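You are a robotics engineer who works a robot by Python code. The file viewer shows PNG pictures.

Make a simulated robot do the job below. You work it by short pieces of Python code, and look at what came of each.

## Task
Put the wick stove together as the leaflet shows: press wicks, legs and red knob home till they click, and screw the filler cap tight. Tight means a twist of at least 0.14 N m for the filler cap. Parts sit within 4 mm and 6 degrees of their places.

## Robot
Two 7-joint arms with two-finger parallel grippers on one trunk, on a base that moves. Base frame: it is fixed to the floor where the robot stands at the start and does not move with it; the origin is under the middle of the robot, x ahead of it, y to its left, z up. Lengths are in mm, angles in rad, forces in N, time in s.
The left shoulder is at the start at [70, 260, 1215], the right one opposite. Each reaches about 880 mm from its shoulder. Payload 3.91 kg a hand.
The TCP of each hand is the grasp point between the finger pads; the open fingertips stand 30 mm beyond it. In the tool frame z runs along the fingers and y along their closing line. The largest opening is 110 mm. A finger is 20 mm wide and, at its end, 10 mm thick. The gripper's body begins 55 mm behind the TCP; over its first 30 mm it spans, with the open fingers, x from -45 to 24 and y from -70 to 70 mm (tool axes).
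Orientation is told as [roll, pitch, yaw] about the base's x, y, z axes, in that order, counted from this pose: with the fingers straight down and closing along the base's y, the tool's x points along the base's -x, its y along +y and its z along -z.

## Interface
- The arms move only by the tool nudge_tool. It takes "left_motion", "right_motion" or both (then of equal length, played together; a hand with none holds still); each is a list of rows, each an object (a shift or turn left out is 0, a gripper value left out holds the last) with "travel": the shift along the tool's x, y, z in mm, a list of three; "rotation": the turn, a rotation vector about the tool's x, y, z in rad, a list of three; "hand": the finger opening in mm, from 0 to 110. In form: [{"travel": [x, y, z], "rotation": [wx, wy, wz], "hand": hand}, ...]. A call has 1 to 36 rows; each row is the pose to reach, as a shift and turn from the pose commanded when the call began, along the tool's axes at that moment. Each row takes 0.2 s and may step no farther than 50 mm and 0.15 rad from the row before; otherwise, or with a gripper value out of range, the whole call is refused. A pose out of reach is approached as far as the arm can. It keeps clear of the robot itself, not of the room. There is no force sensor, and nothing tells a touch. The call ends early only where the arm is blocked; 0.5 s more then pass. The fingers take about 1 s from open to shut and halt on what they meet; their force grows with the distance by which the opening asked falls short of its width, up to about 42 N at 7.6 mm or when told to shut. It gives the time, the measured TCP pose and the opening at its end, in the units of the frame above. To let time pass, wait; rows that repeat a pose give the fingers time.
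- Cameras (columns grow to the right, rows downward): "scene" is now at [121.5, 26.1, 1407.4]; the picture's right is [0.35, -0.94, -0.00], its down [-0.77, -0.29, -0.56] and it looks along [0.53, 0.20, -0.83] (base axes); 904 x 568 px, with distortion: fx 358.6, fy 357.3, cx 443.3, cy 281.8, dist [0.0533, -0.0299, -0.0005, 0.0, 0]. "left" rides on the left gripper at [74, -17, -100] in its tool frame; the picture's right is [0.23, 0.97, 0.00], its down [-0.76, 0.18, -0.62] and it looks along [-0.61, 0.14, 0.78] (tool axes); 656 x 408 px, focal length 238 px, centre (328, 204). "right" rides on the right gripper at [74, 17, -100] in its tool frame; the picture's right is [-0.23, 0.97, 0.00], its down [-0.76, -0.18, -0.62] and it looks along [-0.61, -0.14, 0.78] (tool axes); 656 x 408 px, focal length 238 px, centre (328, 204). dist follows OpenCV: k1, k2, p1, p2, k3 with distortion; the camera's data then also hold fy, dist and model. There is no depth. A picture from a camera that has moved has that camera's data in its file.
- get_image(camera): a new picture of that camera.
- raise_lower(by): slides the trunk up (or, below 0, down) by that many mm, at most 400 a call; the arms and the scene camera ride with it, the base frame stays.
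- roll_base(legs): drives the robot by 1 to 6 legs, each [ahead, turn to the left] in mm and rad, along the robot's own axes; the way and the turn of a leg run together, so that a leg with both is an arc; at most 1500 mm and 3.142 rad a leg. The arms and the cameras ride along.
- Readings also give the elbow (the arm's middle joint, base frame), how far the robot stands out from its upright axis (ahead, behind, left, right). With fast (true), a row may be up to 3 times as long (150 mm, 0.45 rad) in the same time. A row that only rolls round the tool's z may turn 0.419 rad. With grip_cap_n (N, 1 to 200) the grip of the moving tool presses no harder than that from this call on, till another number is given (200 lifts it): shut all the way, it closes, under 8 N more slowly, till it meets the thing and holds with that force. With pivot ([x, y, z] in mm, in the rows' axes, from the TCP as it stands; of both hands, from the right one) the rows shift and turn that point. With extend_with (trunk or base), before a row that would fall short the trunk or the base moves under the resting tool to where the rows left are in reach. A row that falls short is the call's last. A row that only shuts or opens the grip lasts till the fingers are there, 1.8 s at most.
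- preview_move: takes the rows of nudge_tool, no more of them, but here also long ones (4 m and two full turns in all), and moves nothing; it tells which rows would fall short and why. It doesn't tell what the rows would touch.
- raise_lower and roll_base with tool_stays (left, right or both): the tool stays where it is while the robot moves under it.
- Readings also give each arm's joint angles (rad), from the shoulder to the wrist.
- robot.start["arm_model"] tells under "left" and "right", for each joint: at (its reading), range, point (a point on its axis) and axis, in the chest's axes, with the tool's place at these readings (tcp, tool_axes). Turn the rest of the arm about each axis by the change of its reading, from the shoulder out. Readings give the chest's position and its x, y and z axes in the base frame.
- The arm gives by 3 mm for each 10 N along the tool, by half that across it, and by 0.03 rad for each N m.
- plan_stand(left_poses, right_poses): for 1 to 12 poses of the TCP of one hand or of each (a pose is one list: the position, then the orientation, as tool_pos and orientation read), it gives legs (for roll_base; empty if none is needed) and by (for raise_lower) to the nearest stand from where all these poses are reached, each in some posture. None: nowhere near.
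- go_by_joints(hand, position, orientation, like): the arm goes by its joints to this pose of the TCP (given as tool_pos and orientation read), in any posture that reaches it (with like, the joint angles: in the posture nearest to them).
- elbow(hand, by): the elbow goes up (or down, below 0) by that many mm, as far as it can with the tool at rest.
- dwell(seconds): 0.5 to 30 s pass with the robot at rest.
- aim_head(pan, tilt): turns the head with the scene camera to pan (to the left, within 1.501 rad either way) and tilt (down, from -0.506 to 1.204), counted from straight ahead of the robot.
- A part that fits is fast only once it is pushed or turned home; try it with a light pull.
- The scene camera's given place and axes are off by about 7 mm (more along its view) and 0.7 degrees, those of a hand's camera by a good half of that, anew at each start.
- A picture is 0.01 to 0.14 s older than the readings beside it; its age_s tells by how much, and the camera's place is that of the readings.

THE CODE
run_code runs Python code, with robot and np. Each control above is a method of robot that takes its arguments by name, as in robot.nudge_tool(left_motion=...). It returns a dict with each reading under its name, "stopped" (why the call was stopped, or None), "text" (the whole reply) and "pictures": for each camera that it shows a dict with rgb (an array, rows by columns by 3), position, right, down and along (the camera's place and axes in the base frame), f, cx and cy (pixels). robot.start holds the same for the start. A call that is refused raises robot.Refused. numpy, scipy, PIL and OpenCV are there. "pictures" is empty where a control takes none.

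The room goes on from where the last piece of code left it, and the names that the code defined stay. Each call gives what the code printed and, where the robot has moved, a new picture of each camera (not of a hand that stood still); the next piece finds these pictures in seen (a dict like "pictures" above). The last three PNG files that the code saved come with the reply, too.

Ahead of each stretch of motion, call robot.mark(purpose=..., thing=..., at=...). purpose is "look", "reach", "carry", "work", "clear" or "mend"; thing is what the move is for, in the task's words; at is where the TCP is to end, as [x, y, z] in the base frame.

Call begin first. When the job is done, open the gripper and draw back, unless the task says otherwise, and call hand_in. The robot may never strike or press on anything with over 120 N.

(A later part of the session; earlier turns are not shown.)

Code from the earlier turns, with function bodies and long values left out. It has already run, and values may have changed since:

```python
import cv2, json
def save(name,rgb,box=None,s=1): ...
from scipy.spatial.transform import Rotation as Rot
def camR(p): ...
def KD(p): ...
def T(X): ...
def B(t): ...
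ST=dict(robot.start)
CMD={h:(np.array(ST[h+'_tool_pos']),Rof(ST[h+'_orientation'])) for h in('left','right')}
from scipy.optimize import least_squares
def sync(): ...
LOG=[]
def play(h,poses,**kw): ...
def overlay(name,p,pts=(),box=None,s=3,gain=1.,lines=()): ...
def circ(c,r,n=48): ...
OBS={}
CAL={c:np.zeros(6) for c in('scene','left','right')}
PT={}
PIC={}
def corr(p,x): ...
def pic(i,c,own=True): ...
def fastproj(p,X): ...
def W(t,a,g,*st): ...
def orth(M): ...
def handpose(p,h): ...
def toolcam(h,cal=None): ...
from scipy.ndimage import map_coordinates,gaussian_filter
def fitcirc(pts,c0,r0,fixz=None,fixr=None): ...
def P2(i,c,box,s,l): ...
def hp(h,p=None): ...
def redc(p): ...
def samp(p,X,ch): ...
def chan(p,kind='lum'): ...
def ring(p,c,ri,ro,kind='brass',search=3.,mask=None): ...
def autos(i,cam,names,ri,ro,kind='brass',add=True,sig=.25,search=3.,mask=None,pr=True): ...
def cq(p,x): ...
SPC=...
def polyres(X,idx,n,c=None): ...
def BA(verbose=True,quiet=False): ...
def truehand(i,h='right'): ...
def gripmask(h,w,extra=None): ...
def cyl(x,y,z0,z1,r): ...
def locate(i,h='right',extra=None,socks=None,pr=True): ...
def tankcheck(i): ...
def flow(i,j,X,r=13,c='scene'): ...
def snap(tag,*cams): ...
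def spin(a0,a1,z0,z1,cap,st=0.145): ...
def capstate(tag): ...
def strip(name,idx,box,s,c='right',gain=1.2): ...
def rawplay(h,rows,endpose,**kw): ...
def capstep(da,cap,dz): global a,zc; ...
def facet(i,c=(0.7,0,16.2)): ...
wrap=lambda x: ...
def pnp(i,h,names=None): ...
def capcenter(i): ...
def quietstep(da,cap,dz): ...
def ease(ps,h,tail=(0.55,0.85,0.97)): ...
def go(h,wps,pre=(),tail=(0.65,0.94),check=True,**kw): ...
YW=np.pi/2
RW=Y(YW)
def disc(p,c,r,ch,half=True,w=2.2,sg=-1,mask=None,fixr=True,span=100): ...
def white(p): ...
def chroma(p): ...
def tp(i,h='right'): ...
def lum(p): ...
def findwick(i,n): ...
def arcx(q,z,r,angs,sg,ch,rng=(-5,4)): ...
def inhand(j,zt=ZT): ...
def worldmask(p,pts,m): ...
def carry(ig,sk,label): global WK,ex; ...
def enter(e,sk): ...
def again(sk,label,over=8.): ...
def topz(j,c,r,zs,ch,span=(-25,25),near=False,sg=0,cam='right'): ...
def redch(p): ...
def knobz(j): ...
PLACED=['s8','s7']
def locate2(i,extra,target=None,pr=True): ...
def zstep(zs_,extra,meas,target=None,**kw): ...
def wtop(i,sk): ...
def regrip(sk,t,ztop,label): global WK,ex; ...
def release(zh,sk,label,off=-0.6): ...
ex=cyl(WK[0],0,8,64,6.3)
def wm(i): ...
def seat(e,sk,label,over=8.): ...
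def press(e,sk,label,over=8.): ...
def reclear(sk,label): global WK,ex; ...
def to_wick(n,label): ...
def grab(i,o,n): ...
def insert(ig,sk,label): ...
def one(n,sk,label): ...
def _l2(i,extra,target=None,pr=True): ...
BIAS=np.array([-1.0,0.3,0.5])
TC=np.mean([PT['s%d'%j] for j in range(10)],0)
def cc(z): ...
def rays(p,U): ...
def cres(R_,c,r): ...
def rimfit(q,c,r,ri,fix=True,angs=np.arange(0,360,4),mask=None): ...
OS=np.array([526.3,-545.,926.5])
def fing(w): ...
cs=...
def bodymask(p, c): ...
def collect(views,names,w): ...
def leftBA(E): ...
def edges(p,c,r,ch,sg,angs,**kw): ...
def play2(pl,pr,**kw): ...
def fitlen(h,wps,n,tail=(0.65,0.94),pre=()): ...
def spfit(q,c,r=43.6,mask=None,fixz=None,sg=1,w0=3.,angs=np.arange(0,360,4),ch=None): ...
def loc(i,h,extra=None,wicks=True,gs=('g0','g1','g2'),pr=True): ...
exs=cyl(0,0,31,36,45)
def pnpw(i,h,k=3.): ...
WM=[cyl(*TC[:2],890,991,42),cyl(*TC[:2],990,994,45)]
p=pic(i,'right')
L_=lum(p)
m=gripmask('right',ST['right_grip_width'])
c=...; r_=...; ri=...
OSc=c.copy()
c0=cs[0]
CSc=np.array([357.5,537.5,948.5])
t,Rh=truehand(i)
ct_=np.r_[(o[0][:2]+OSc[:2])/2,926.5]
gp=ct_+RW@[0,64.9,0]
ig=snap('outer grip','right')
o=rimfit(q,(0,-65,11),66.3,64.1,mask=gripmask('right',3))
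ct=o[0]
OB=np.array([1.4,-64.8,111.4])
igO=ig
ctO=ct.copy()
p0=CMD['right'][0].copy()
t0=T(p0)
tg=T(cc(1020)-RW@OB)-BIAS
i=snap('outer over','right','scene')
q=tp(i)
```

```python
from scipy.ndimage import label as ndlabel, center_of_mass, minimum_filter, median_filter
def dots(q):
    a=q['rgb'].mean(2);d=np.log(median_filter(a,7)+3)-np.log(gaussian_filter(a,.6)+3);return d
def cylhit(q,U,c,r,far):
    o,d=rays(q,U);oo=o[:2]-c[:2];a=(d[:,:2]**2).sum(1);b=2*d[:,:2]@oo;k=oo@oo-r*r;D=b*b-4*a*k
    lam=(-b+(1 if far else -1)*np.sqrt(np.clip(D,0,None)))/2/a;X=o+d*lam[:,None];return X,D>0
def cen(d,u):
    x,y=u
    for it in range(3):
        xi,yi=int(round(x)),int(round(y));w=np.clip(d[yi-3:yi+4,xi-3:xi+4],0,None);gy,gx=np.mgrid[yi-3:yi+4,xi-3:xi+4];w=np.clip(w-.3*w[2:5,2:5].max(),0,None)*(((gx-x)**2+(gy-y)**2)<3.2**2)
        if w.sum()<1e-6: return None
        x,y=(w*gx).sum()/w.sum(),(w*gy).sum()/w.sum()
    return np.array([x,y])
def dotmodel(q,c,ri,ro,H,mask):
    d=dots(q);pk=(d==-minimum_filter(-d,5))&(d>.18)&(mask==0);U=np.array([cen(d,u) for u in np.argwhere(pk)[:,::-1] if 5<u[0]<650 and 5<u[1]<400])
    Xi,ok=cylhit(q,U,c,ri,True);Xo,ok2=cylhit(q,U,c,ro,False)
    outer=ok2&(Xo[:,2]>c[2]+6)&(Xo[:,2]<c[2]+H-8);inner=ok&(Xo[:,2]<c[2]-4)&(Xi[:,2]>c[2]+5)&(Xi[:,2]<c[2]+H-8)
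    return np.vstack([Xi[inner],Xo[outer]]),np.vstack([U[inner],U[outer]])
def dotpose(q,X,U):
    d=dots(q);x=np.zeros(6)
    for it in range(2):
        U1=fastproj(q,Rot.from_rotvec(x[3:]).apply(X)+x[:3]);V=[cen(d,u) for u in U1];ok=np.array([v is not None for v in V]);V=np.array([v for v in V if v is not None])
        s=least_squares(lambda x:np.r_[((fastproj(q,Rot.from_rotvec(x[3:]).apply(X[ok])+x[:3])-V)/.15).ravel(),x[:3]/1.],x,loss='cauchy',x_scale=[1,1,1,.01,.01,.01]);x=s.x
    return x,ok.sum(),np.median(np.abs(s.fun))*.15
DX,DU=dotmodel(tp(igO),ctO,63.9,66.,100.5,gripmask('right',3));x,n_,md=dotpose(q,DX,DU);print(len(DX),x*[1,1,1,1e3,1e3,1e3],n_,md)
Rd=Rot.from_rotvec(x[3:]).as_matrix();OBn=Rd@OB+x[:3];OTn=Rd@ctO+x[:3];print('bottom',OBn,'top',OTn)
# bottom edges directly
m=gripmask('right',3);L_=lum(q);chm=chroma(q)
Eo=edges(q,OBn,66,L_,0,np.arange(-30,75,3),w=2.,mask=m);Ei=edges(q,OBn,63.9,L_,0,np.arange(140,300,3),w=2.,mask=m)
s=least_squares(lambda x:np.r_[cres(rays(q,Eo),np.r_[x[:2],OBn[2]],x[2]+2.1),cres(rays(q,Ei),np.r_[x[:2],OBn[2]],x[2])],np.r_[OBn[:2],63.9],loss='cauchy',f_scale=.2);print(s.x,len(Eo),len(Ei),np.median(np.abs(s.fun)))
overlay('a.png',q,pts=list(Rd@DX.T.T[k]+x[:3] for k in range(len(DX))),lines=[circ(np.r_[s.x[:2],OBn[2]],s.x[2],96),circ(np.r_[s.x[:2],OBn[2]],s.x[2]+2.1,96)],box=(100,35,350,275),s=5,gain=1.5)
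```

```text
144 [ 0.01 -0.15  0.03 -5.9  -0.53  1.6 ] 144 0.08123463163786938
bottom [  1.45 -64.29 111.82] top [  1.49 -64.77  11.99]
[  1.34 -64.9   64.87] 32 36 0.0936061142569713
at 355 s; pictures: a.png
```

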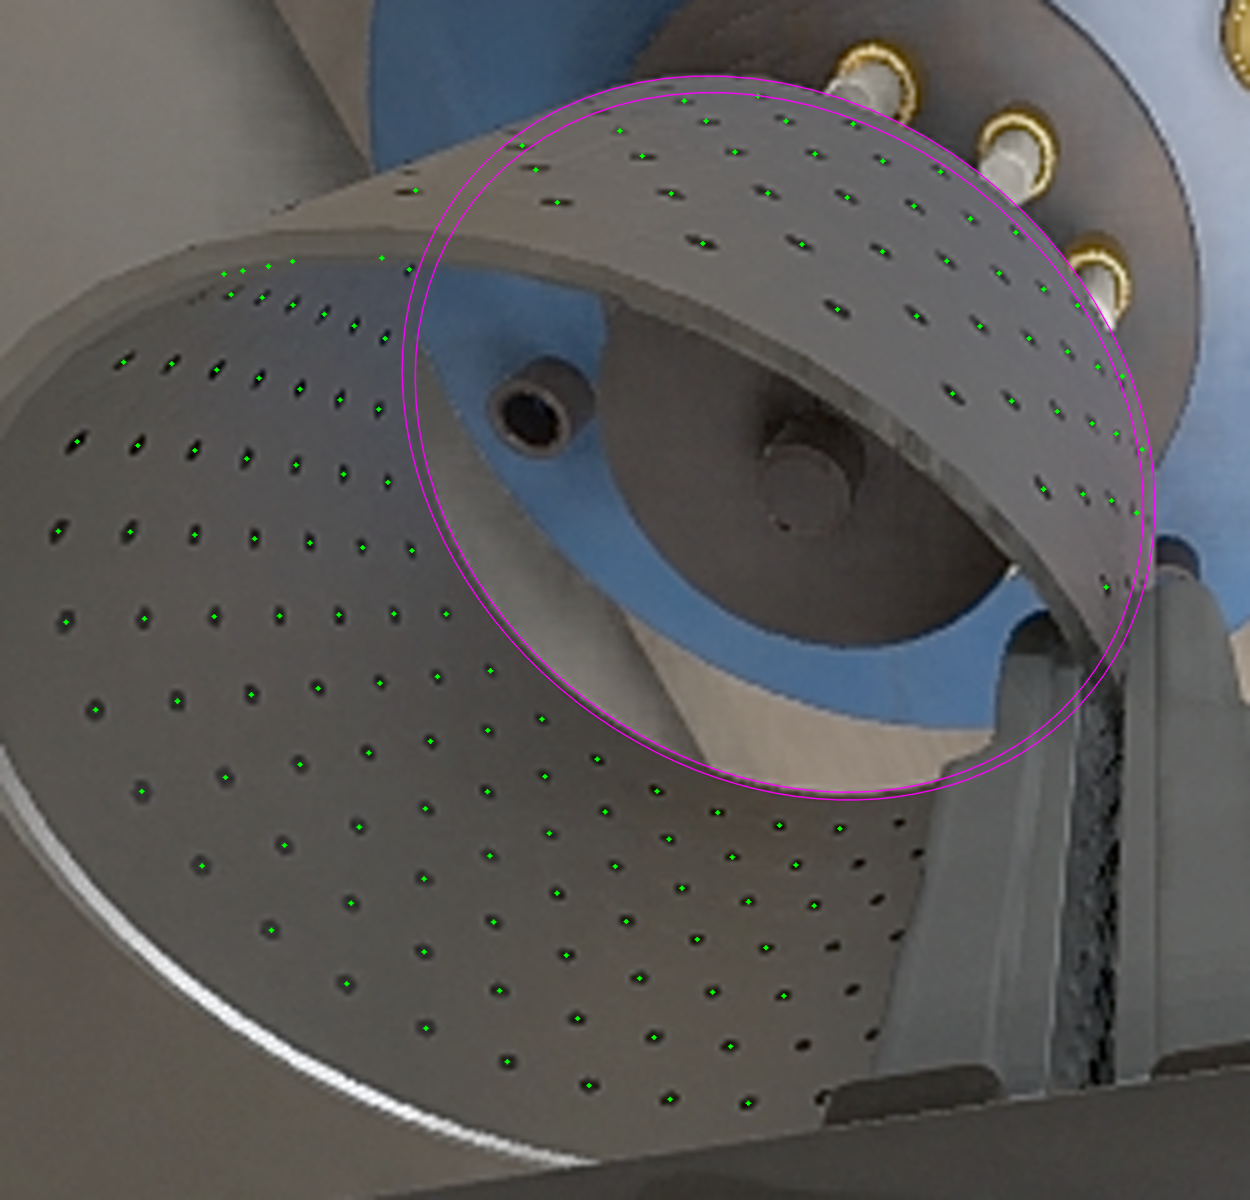

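```python
OB=np.array([1.4,-64.6,111.7])
def toolmask(h,w,polys):
    m=gripmask(h,w);t_=toolcam(h)
    for P_ in polys: cv2.fillConvexPoly(m,cv2.convexHull(np.round(fastproj(t_,P_)).astype(np.int32)),1)
    return cv2.dilate(m,np.ones((3,3),np.uint8))
def tubequads(c,r,H,n=48):
    a=circ(c,r,n);b=a+[0,0,H];return [np.array([a[k],a[k+1],b[k+1],b[k]]) for k in range(n)]
def loc3(i,h,m0,socks=(),gs=('g0','g1','g2'),k=2.):
    for search in(2.5,0.8):
        p=pic(i,h);m=m0.copy()
        for n in PLACED if socks else (): worldmask(p,cyl(*PT[n][:2],PT[n][2]+1,PT[n][2]+28,5.9),m)
        for k_ in [k_ for k_ in OBS if k_[:2]==(i,h)]: del OBS[k_]
        for n in list(gs)+(list(socks) if search<1 else []):
            u=fastproj(p,PT[n][None])[0]
            if not(-5<u[0]<660 and -5<u[1]<300): continue
            try: o=ring(p,PT[n],*((6.35,8.55,'brass') if n[0]=='s' else (7.15,10.2,'r')),search if n[0]=='g' else 0,m)
            except ValueError: o=None
            if o is not None and o[3]>=28 and o[4]<.22: OBS[(i,h,n)]=(fastproj(p,o[0][None])[0],.3 if o[3]>50 else .5)
        if not [k_ for k_ in OBS if k_[:2]==(i,h)]: print('no landmarks');break
        res=pnpw(i,h,k)
    t,Rh=truehand(i,h);print('  loc',res,'true-cmd',T(t-CMD[h][0]),'rot',(Rot.from_matrix(Rh@CMD[h][1].T).as_rotvec()*1000).round(1));return t,Rh
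mO=toolmask('right',3,tubequads(OTn,65.5,100));t,Rh=loc3(i,'right',mO);e=t+Rh@OB-cc(890.3);print('bottom-centre',T(e))
p2=CMD['right'][0]-e*[1,1,0]*.5;zs=890.3+111.7
r=play('right',[(np.r_[p2[:2],zs+z],RW,0) for z in (116,95,76,65,60,59)])
i=snap('outer at wicks','right','scene');x,n_,md=dotpose(tp(i),DX,DU);print(x*[1,1,1,1e3,1e3,1e3]);t,Rh=loc3(i,'right',mO,socks=('s3','s4','s5'));e=t+Rh@OB-cc(890.3);print('bottom-centre',T(e))
overlay('a.png',pic(i,'right'),lines=[circ(PT[g],10.2) for g in('g0','g1','g2')]+[circ(PT[g],8.55) for g in('s3','s4','s5')]+[circ(cc(993.8),43.6),circ(cc(890.3),80,96)],box=(150,0,430,220),s=4.5,gain=1.5)
bc=t+Rh@OB;overlay('b.png',pic(i,'scene'),lines=[circ(bc,66.5,96),circ(cc(890.3),80,96)]+[circ(PT[g],10.2) for g in('g1','g2')],box=(335,235,455,345),s=10,gain=1.6)
```

```text
loc {'g0': [0.02, 0.11], 'g1': [-0.06, -0.12]} true-cmd [-0.8   0.25  0.06] rot [-2.8  2.7  1.7]
bottom-centre [ -0.36  -0.18 128.76]
right T [ 613.9   -38.43 1061.6 ] err [0.27 0.71 0.6 ] rot [-1.87  3.68  0.2 ] w 3.0 t 356.8
log 219 hand by cam [ 613.16  -38.63 1061.2 ] d [-0.47  0.52  0.2 ] rot [-0.98  1.61  0.24]
[ 0.   -0.16 -0.   -6.25 -0.47  1.87]
no landmarks
Traceback (most recent call last):
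  File "code153", line 25, in <module>
    i=snap('outer at wicks','right','scene');x,n_,md=dotpose(tp(i),DX,DU);print(x*[1,1,1,1e3,1e3,1e3]);t,Rh=loc3(i,'right',mO,socks=('s3','s4','s5'));e=t+Rh@OB-cc(890.3);print('bottom-centre',T(e))
                                                                                                            ~~~~^^^^^^^^^^^^^^^^^^^^^^^^^^^^^^^^^^^^^
  File "code153", line 21, in loc3
    t,Rh=truehand(i,h);print('  loc',res,'true-cmd',T(t-CMD[h][0]),'rot',(Rot.from_matrix(Rh@CMD[h][1].T).as_rotvec()*1000).round(1));return t,Rh
                                     ^^^
UnboundLocalError: cannot access local variable 'res' where it is not associated with a value
at 357 s; pictures: scene, right
```

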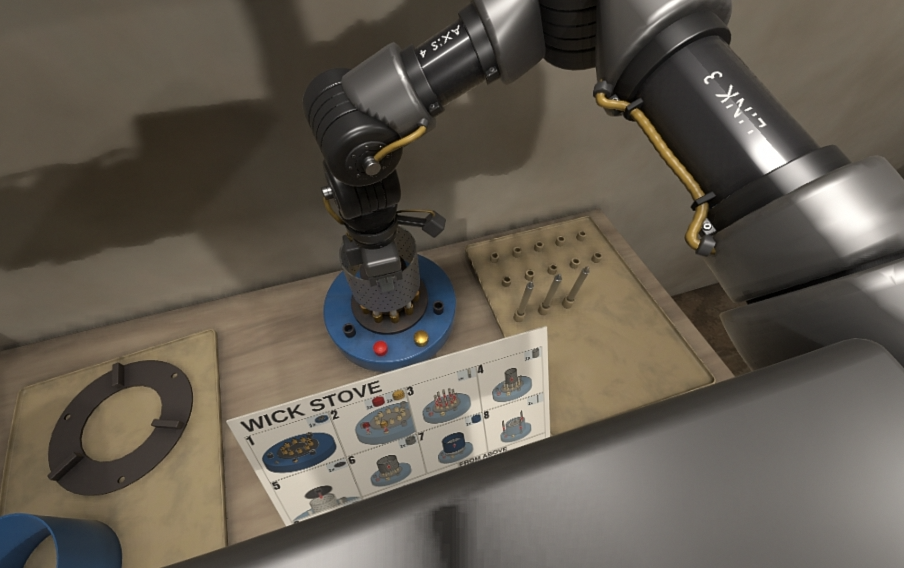

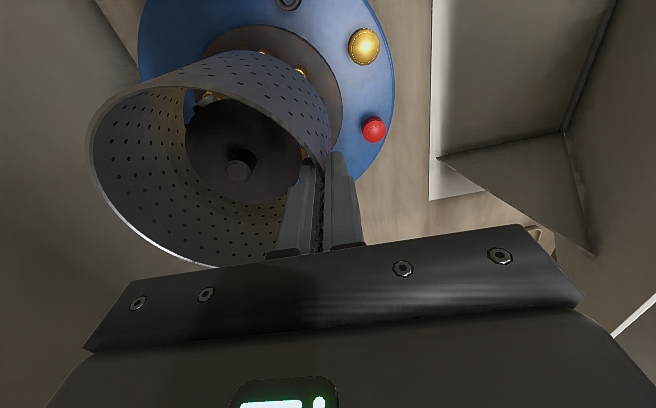

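```python
def sil(p,c,r,far=True):
    an=np.radians(np.arange(0,360,3.));N=np.c_[np.cos(an),np.sin(an)];P_=c[:2]+r*N;s=((P_-p['position'][:2])*N).sum(1)
    return np.degrees(an[s>2 if far else s<-2])
LM={'tank':dict(c=cc(877.),r=136.,ch=chroma,sg=-1,far=True),'plate':dict(c=cc(889.),r=80.,ch=chroma,sg=1,far=True),'plateb':dict(c=cc(880.5),r=80.,ch=chroma,sg=1,far=False),
    'knob':dict(c=np.r_[PT['stemb'][:2],901.8],r=12.7,ch=redch,sg=-1,far=True)}
def lmedges(p,m,names,w):
    out={}
    for n in names:
        L=LM[n];e=edges(p,L['c'],L['r'],L['ch'](p),L['sg'],sil(p,L['c'],L['r'],L['far']),w=w,thr=.1,mask=m)
        if len(e)>=5: out[n]=e
    return out
cal=[(190,'right',ex),(196,'right',ex),(199,'right',ex),(181,'right',ex),(175,'right',ex),(163,'right',ex),(205,'right',cyl(-2,0,-7,95,42)),(206,'right',cyl(-2,0,-7,95,42)),(208,'right',None),(213,'left',None),(212,'left',exs)]
for rep in range(2):
    EE={}
    for j,h,e_ in cal:
        p=pic(j,h);m=gripmask(h,LOG[j]['st'][h+'_grip_width'],e_)
        if j>=208: worldmask(p,WM[0],m);worldmask(p,WM[1],m)
        for n,e in lmedges(p,m,LM,2.5 if rep==0 else 1.5).items(): EE.setdefault(n,[]).append(rays(p,e))
    for n,Rs in EE.items():
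        L=LM[n];s=least_squares(lambda x:np.r_[np.concatenate([cres(R_,np.r_[L['c'][:2],x[0]],x[1]) for R_ in Rs]),(x[0]-L['c'][2])*.1],[L['c'][2],L['r']],loss='cauchy',f_scale=.2)
        L['c']=np.r_[L['c'][:2],s.x[0]];L['r']=s.x[1];print(n,s.x,len(s.fun),np.median(np.abs(s.fun)).round(2),[float(np.median(cres(R_,L['c'],L['r'])).round(2)) for R_ in Rs])
def loc4(i,h,m,names=('tank','plate','plateb','knob'),gs=('g0','g1','g2'),k=2.,pr=True,extra=()):
    b=cq(corr(LOG[i]['pics'][h],CAL[h]),np.zeros(6));PIC[(i,h)]=np.zeros(6);x=np.zeros(6)
    for w in(4.,2.,1.5):
        p=pic(i,h);E_=[(LM[n]['c'],LM[n]['r'],e,n) for n,e in lmedges(p,m,names,w).items()]
        if w<4:
            ch=np.sqrt(chan(p,'r')+5)
            for g in gs:
                u=fastproj(p,PT[g][None])[0]
                if -15<u[0]<670 and -15<u[1]<300:
                    for r_,sg in((7.15,1),(10.2,-1)):
                        e=edges(p,PT[g],r_,ch,sg,np.arange(0,360,10),w=1.1,thr=.25,mask=m)
                        if len(e)>=10: E_.append((PT[g],r_,e,g))
        XN=[cv2.undistortPointsIter(np.array(e,float)[:,None],*KD(p),None,None,(3,50,1e-9))[:,0] for _,_,e,_ in E_]
        def f(x,det=False):
            q=cq(b,x);Rm=camR(q);out=[x/SPC[h]/[k,k,k,1.6,1.6,1.6]];D=[]
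            for (c_,r_,e,n),xn in zip(E_,XN):
                d=cres((q['position'],np.c_[xn,np.ones(len(xn))]@Rm),c_,r_);out.append(d/(.25*np.sqrt(max(len(d)/8,1))));D.append((n,len(d),float(np.median(d).round(2)),float(np.median(np.abs(d)).round(2))))
            return D if det else np.concatenate(out)
        x=least_squares(f,x,x_scale=SPC[h],loss='soft_l1',f_scale=.7).x;PIC[(i,h)]=x
    t,Rh=truehand(i,h)
    if pr: print('  loc',f(x,True),'true-cmd',T(t-CMD[h][0]),'rot',(Rot.from_matrix(Rh@CMD[h][1].T).as_rotvec()*1000).round(1))
    return t,Rh
for j in(218,219):
    t,Rh=loc4(j,'right',mO);e=t+Rh@OB-cc(890.3);print('bottom-centre',T(e))
i=219
overlay('a.png',pic(i,'right'),lines=[circ(PT[g],10.2) for g in('g0','g1','g2')]+[circ(PT[g],8.55) for g in('s3','s4','s5')]+[circ(cc(993.8),43.6)]+[circ(L['c'],L['r'],96) for L in LM.values()],box=(130,0,430,220),s=4.5,gain=1.5)
bc=t+Rh@OB;overlay('b.png',pic(i,'scene'),lines=[circ(bc,66.7,96),circ(cc(890.3),80,96)]+[circ(PT[g],10.2) for g in('g1','g2')],box=(335,235,455,345),s=10,gain=1.6)
```

```text
plate [889.37  80.38] 606 0.26 [0.13, 0.15, -0.04, 0.1, 0.1, -0.13, -0.01, -0.06, -0.12, -0.12, -0.01]
plateb [883.97  80.19] 146 0.23 [0.16, 0.08, -0.23, 0.01, -0.12]
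knob [901.78  12.68] 496 0.15 [0.05, 0.42, 0.1, 0.15, -0.21, -0.08, -0.01, -0.13, 0.07]
tank [876.16 138.42] 155 0.08 [-0.05, 0.1, 0.13, -0.07, -0.06, 0.05]
tank [875.85 139.47] 464 0.11 [0.11, 0.11, 0.0, 0.04, -0.05, 0.05, 0.04, 0.19, 0.01, -0.18, -0.02]
plate [889.41  80.37] 607 0.22 [0.13, 0.12, -0.03, 0.1, 0.09, -0.05, -0.01, -0.06, -0.06, -0.11, -0.01]
plateb [884.01  80.22] 148 0.24 [0.15, 0.09, -0.21, -0.01, -0.14]
knob [901.77  12.69] 496 0.12 [0.05, 0.41, 0.07, 0.12, -0.15, -0.07, -0.01, -0.11, 0.07]
  loc [('tank', 65, 0.26, 0.26), ('plate', 32, 0.18, 0.3), ('plateb', 25, -0.23, 0.23), ('knob', 64, -0.1, 0.11), ('g0', 36, 0.03, 0.07), ('g0', 17, 0.35, 0.37), ('g1', 12, 0.2, 0.27)] true-cmd [-0.35  1.54 70.13] rot [-7.   6.2 -2.3]
bottom-centre [ -0.23   0.57 128.65]
  loc [('tank', 35, 0.23, 0.23), ('plate', 34, -0.06, 0.19), ('plateb', 28, -0.09, 0.11), ('knob', 64, -0.14, 0.14), ('g1', 12, 0.41, 0.41)] true-cmd [-0.97  0.58 -0.75] rot [-1.8  4.7 -1.3]
bottom-centre [-0.55  0.22 57.93]
at 357 s; pictures: a.png, b.png
```

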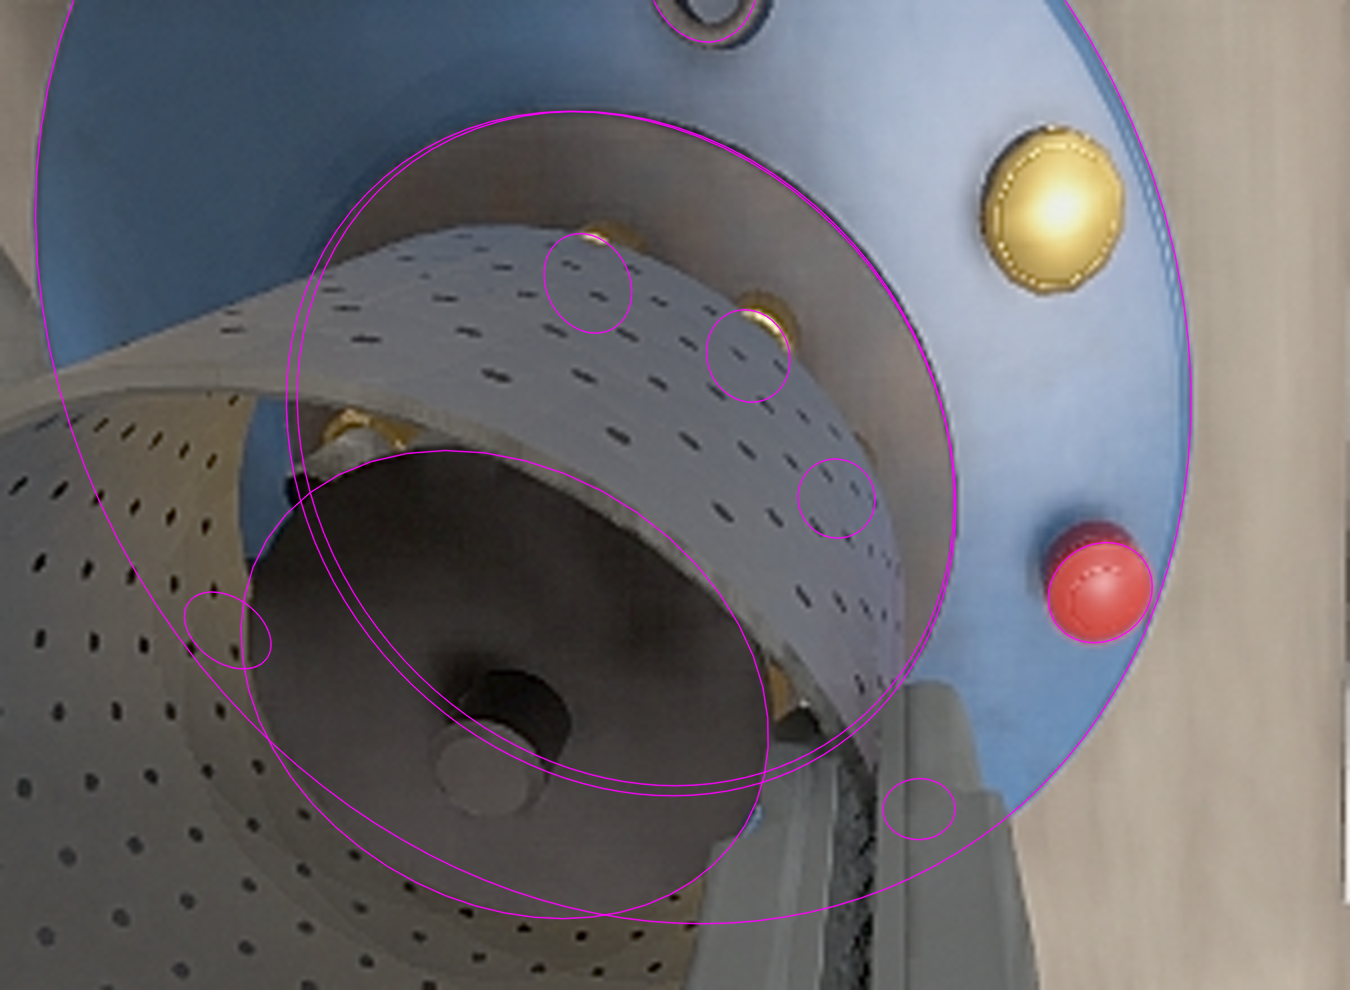

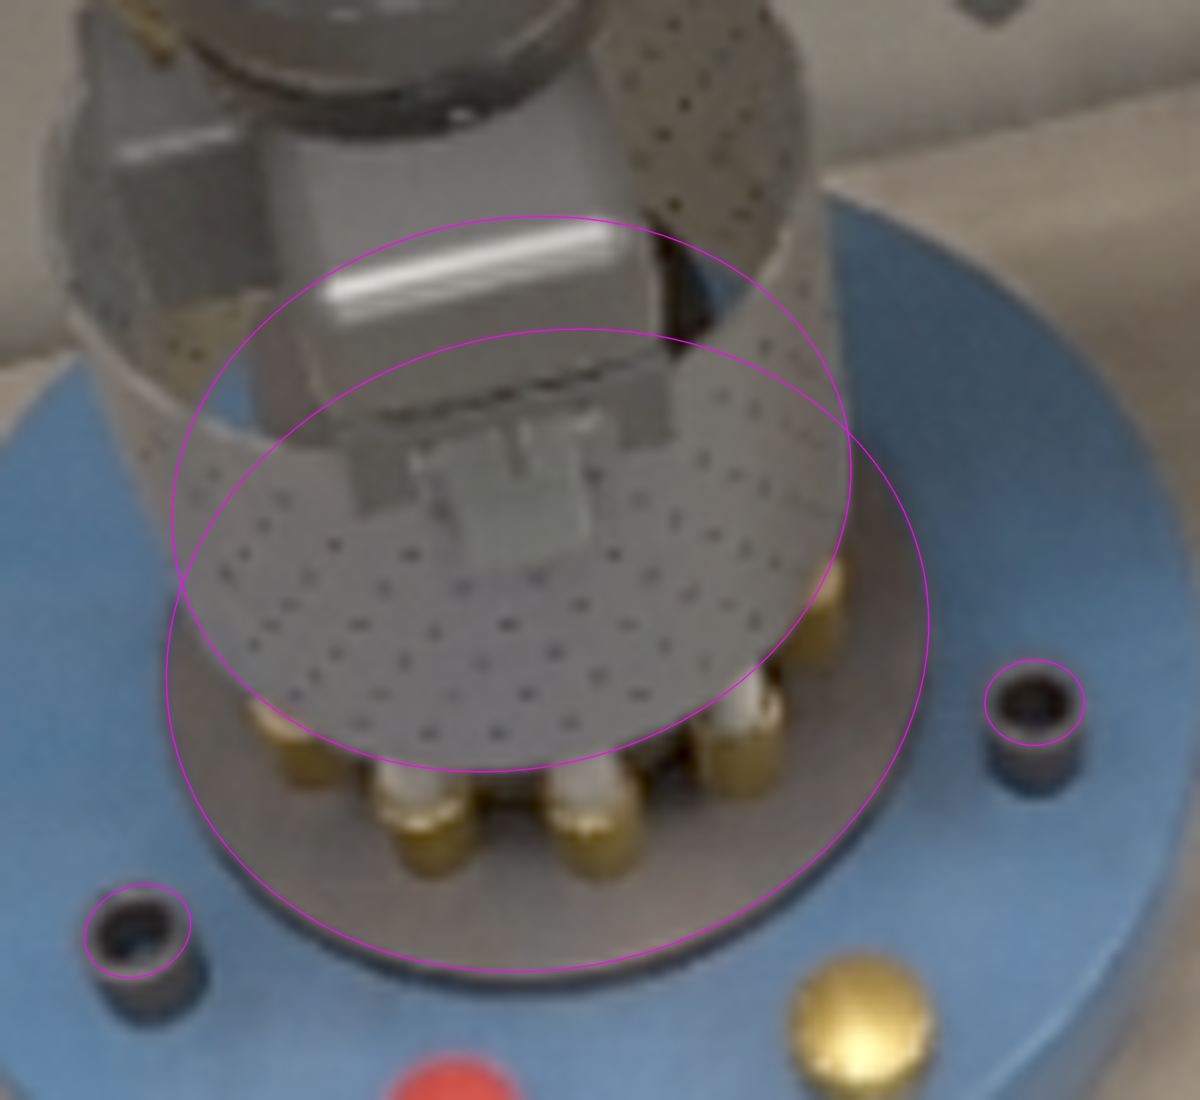

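```python
p2=CMD['right'][0]-e*[1,1,0]*.7
r=play('right',[(np.r_[p2[:2],zs+z],RW,0) for z in (50,38,29,24,20,17.5,17)])
i=snap('outer in','right');x,n_,md=dotpose(tp(i),DX,DU);print(x*[1,1,1,1e3,1e3,1e3]);t,Rh=loc4(i,'right',mO);e=t+Rh@OB-cc(890.3);print('bottom-centre',T(e))
if e[2]<19.5 and abs(x[3]+.006)<.01 and np.linalg.norm(e[:2])<2:
    p2=CMD['right'][0]-e*[1,1,0]*.6
    r=play('right',[(np.r_[p2[:2],zs+z],RW,0) for z in (11,5,1.5,-.6,-1.4)])
    i=snap('outer down','right','scene');x,n_,md=dotpose(tp(i),DX,DU);print(x*[1,1,1,1e3,1e3,1e3]);t,Rh=loc4(i,'right',mO);e=t+Rh@OB-cc(890.3);print('bottom-centre',T(e))
    overlay('b.png',pic(i,'scene'),lines=[circ(cc(890.3),66.7,96),circ(cc(990.5),66.7,96)],box=(335,235,455,345),s=10,gain=1.6)
```

```text
right T [ 612.63  -39.48 1018.5 ] err [-1.38 -0.18 -0.5 ] rot [-1.87  3.68  0.2 ] w 3.0 t 358.6
log 220 hand by cam [ 613.31  -37.88 1019.1 ] d [-0.7   1.42  0.1 ] rot [-2.1   2.71  0.76]
[ 0.02 -0.15  0.01 -6.08 -0.92  1.69]
  loc [('tank', 34, 0.17, 0.18), ('plate', 22, -0.18, 0.18), ('plateb', 28, -0.03, 0.11), ('knob', 64, -0.05, 0.06)] true-cmd [-1.72  1.76 -0.59] rot [-3.4  2.6 -4.5]
bottom-centre [-0.73  0.81 16.21]
right T [ 614.04  -39.18 1001.9 ] err [-0.42  0.6   1.3 ] rot [ 0.67 -2.92  0.2 ] w 3.0 t 359.8
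log 221 hand by cam [ 612.63  -38.46 1002.22] d [-1.83  1.33  1.62] rot [ 3.91 -1.57 -0.29]
[ 0.1  -0.08 -0.1  -3.24 -2.21  1.81]
  loc [('tank', 34, 0.2, 0.22), ('plate', 20, -0.2, 0.22), ('plateb', 28, 0.01, 0.09), ('knob', 64, -0.04, 0.05)] true-cmd [-1.6   1.74  0.43] rot [ 2.6 -0.3 -3.9]
bottom-centre [ 0.29  0.91 -0.92]
at 360 s; pictures: scene, right, b.png
```

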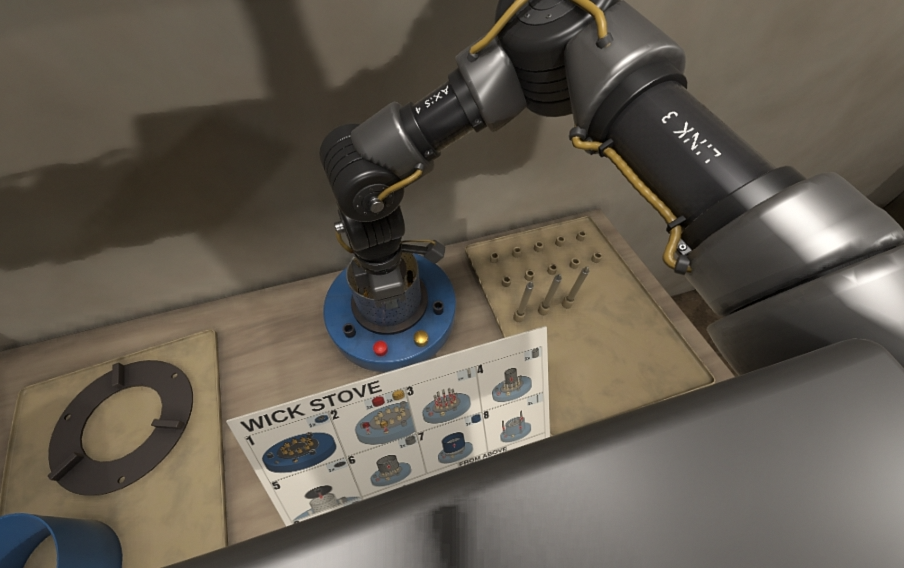

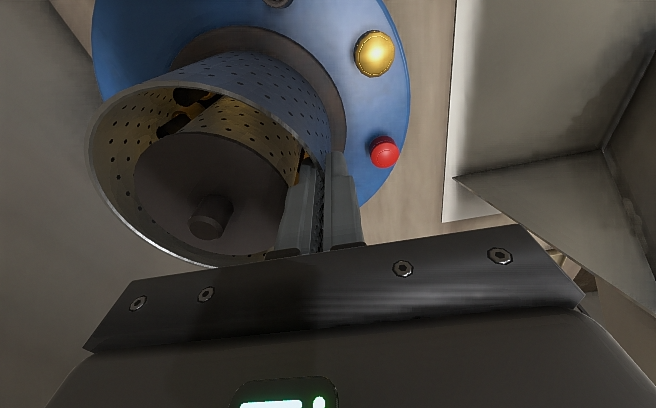

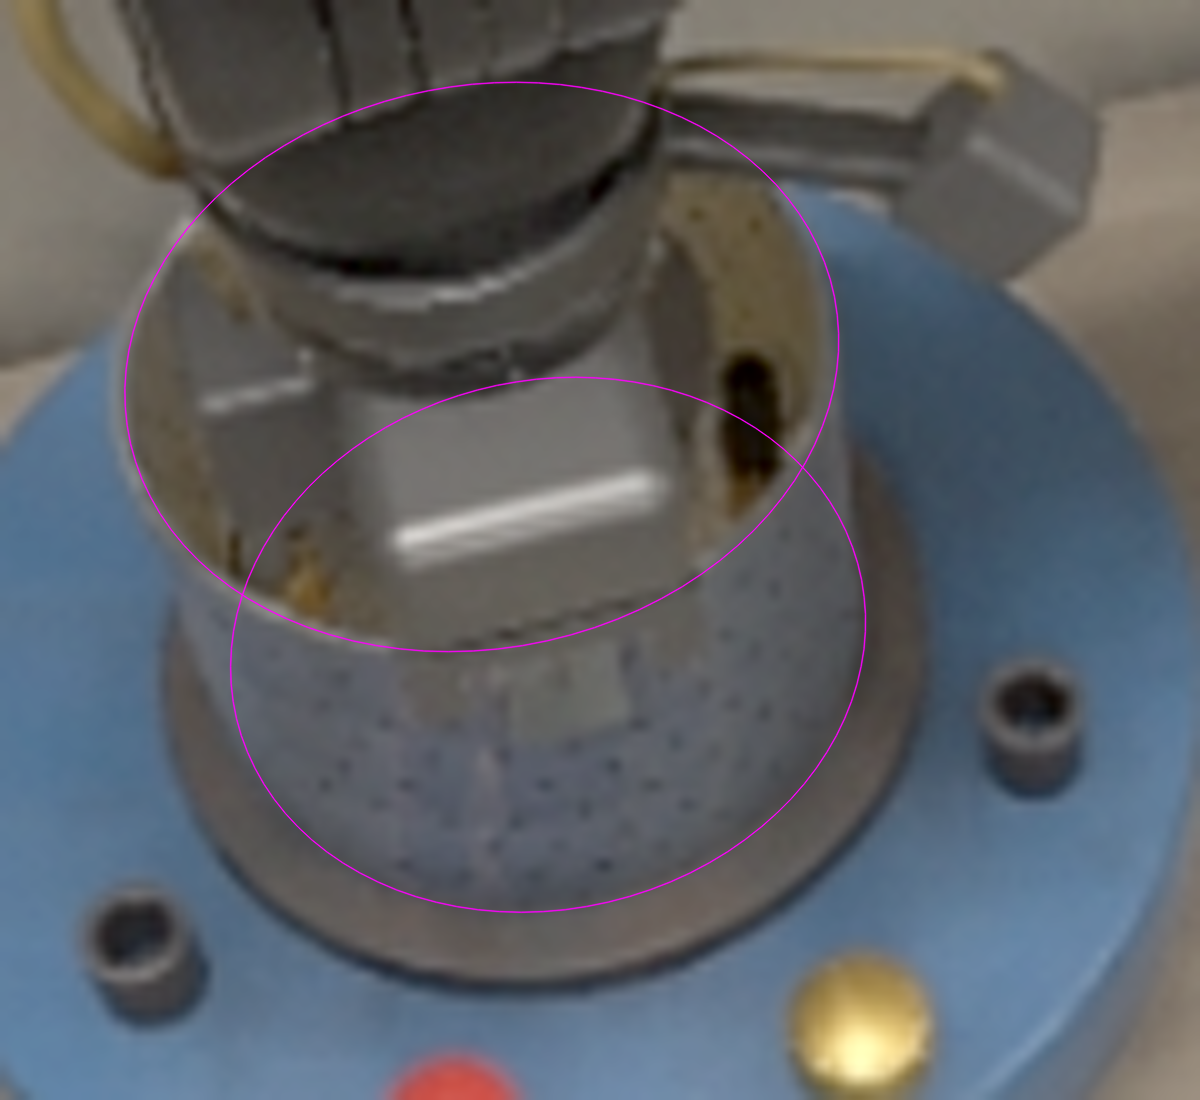

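```python
p2=CMD['right'][0].copy();t0=T(p2)
robot.mark(purpose='clear',thing='outer sleeve',at=[float(x) for x in B((t0[0],t0[1],1045))])
r=play('right',[(p2,RW,10)])
r=play('right',[(p2+[0,0,z],RW,g) for z,g in ((10,10),(27,10),(43,12),(49,14),(50,14))])
i=snap('outer placed','right','scene');m=gripmask('right',14);mm=m.copy();worldmask(pic(i,'right'),cyl(*TC[:2],890,991,69),mm)
t,Rh=loc4(i,'right',mm);p=pic(i,'right');o=rimfit(p,cc(990.5),66.3,64.1,mask=m);print('outer rim',T(o[0]-cc(890.3)),o[1:])
o2=spfit(p,cc(993.8),mask=m,sg=0,w0=1.5,fixz=993.8);print('spreader',T(o2[0]-cc(990.2)),o2[1:])
overlay('a.png',p,lines=[circ(cc(890.3),66.7,96),circ(cc(990.5),66.3,96),circ(cc(990.5),64.1,96),circ(cc(993.8),43.6)],box=(100,0,430,280),s=4,gain=1.5)
```

```text
right T [613.97 -38.55 999.4 ] err [-0.48  1.23 -1.2 ] rot [ 2.62 -2.48  0.2 ] w 10.0 t 360.8
right T [ 613.75  -38.19 1050.  ] err [-0.7   1.59 -0.6 ] rot [-6.07 -0.36  0.2 ] w 14.4 t 362.2
log 222 hand by cam [ 613.58  -37.88 1050.29] d [-0.87  1.9  -0.31] rot [-4.11  0.24 -0.29]
  loc [('tank', 38, 0.27, 0.28), ('plate', 25, -0.16, 0.19), ('plateb', 27, -0.08, 0.15), ('knob', 64, -0.11, 0.12), ('g1', 11, 0.31, 0.31)] true-cmd [-1.4   2.12 -0.54] rot [-5.1  2.3 -0.9]
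outer rim [ 0.25  0.32 99.47] (60, 73, np.float64(0.16888324470718885))
spreader [-2.11 -0.61  4.44] (62, np.float64(0.19515961644007263))
at 362 s; pictures: scene, right, a.png
```

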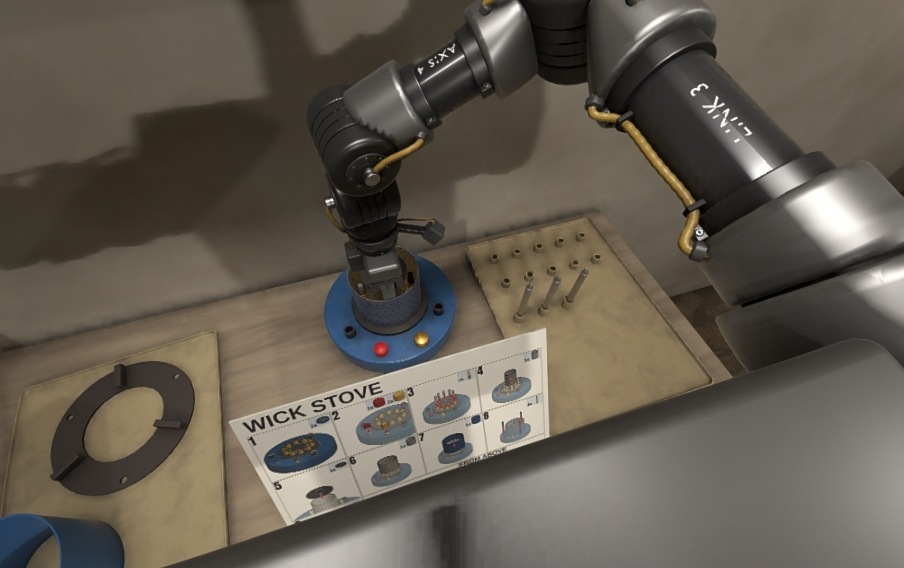

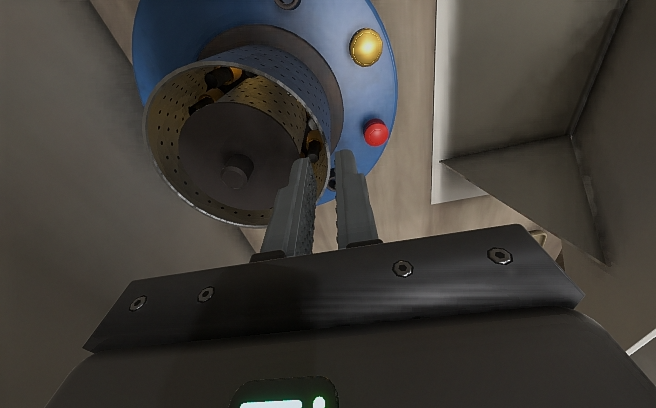

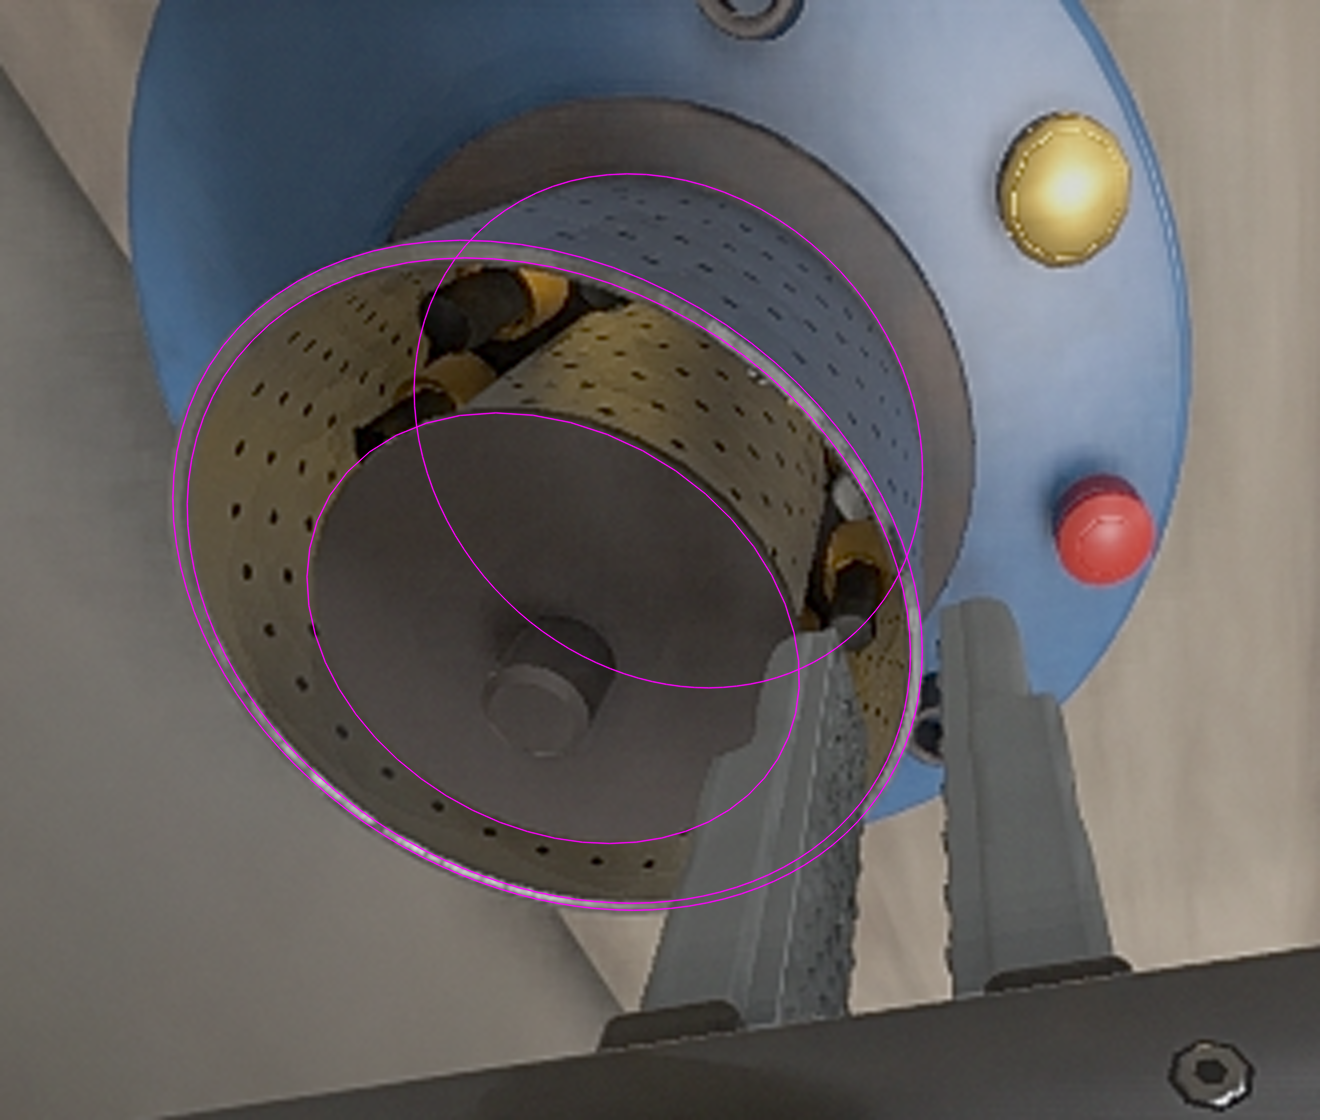

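```python
def wallimg(j,c,x,ys,zs):
    p=pic(j,c);Yg,Zg=np.meshgrid(ys,zs);X=np.stack([0*Yg+x,Yg,Zg],-1).reshape(-1,3);Rz=np.array([B((1,0,0))-B((0,0,0)),B((0,1,0))-B((0,0,0)),[0,0,1]]);Xb=X@Rz+B((0,0,0))
    u=fastproj(p,Xb);ok=(u[:,0]>2)&(u[:,0]<p['rgb'].shape[1]-3)&(u[:,1]>2)&(u[:,1]<p['rgb'].shape[0]-3)&((Xb-p['position'])@p['along']>10)
    if c!='scene':
        m=gripmask(c,LOG[j]['st'][c+'_grip_width']);ok&=m[np.clip(u[:,1],0,407).astype(int),np.clip(u[:,0],0,655).astype(int)]==0
    v=map_coordinates(gaussian_filter(lum(p),1.),[u[:,1],u[:,0]],order=1,mode='nearest');return v.reshape(Yg.shape),ok.reshape(Yg.shape)
from scipy.ndimage import binary_erosion
def sweep(a,b,ys,zs,xs,s1=1.5,s2=6):
    out=[]
    for x in xs:
        va,oa=wallimg(*a,x,ys,zs);vb,ob=wallimg(*b,x,ys,zs);ok=binary_erosion(oa&ob,iterations=6)
        hp_=lambda v:np.clip(gaussian_filter(v,s1)-gaussian_filter(v,s2),-.012,.012)
        out.append(np.corrcoef(hp_(va)[ok],hp_(vb)[ok])[0,1] if ok.sum()>200 else np.nan)
    return np.round(out,2)
xs=np.arange(830,920,6);print(xs)
for a,b,ys,zs in(((155,'right'),(167,'right'),np.arange(-480,-200,2),np.arange(835,990,2)),((167,'right'),(179,'right'),np.arange(-540,-260,2),np.arange(835,990,2)),((157,'right'),(181,'right'),np.arange(-220,100,2),np.arange(835,1030,2)),((0,'scene'),(3,'scene'),np.arange(300,900,4),np.arange(850,1500,4)),((1,'scene'),(3,'scene'),np.arange(300,900,4),np.arange(850,1500,4))):
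    print(a,b,sweep(a,b,ys,zs,xs))
save('a.png',(255*(LOG[155]['pics']['right']['rgb']/255.)**(1/1.5)).astype(np.uint8),(0,0,330,330),4)
save('b.png',(255*(LOG[204]['pics']['right']['rgb']/255.)**(1/1.5)).astype(np.uint8),(0,90,240,300),6)
save('c.png',(255*(LOG[203]['pics']['right']['rgb']/255.)**(1/1.5)).astype(np.uint8),(0,0,260,220),5)
```

```text
[830 836 842 848 854 860 866 872 878 884 890 896 902 908 914]
(155, 'right') (167, 'right') [ 0.54  0.38  0.26  0.03 -0.03 -0.08 -0.1  -0.15 -0.22 -0.25 -0.26 -0.26 -0.23 -0.2  -0.12]
(167, 'right') (179, 'right') [ 0.49  0.14 -0.   -0.11 -0.11 -0.13 -0.11 -0.1  -0.1  -0.12 -0.16 -0.18 -0.18 -0.15 -0.08]
(157, 'right') (181, 'right') [0.73 0.72 0.65 0.58 0.58 0.53 0.4  0.24 0.11 0.14 0.16 0.08 0.07 0.06 0.09]
(0, 'scene') (3, 'scene') [ 0.13  0.1   0.08  0.08  0.07  0.05  0.04  0.02  0.01 -0.01 -0.03 -0.04 -0.04 -0.05 -0.07]
(1, 'scene') (3, 'scene') [ 0.   -0.05 -0.08 -0.1  -0.1  -0.11 -0.11 -0.11 -0.1  -0.1  -0.09 -0.08 -0.06 -0.06 -0.05]
at 362 s; pictures: a.png, b.png, c.png
```

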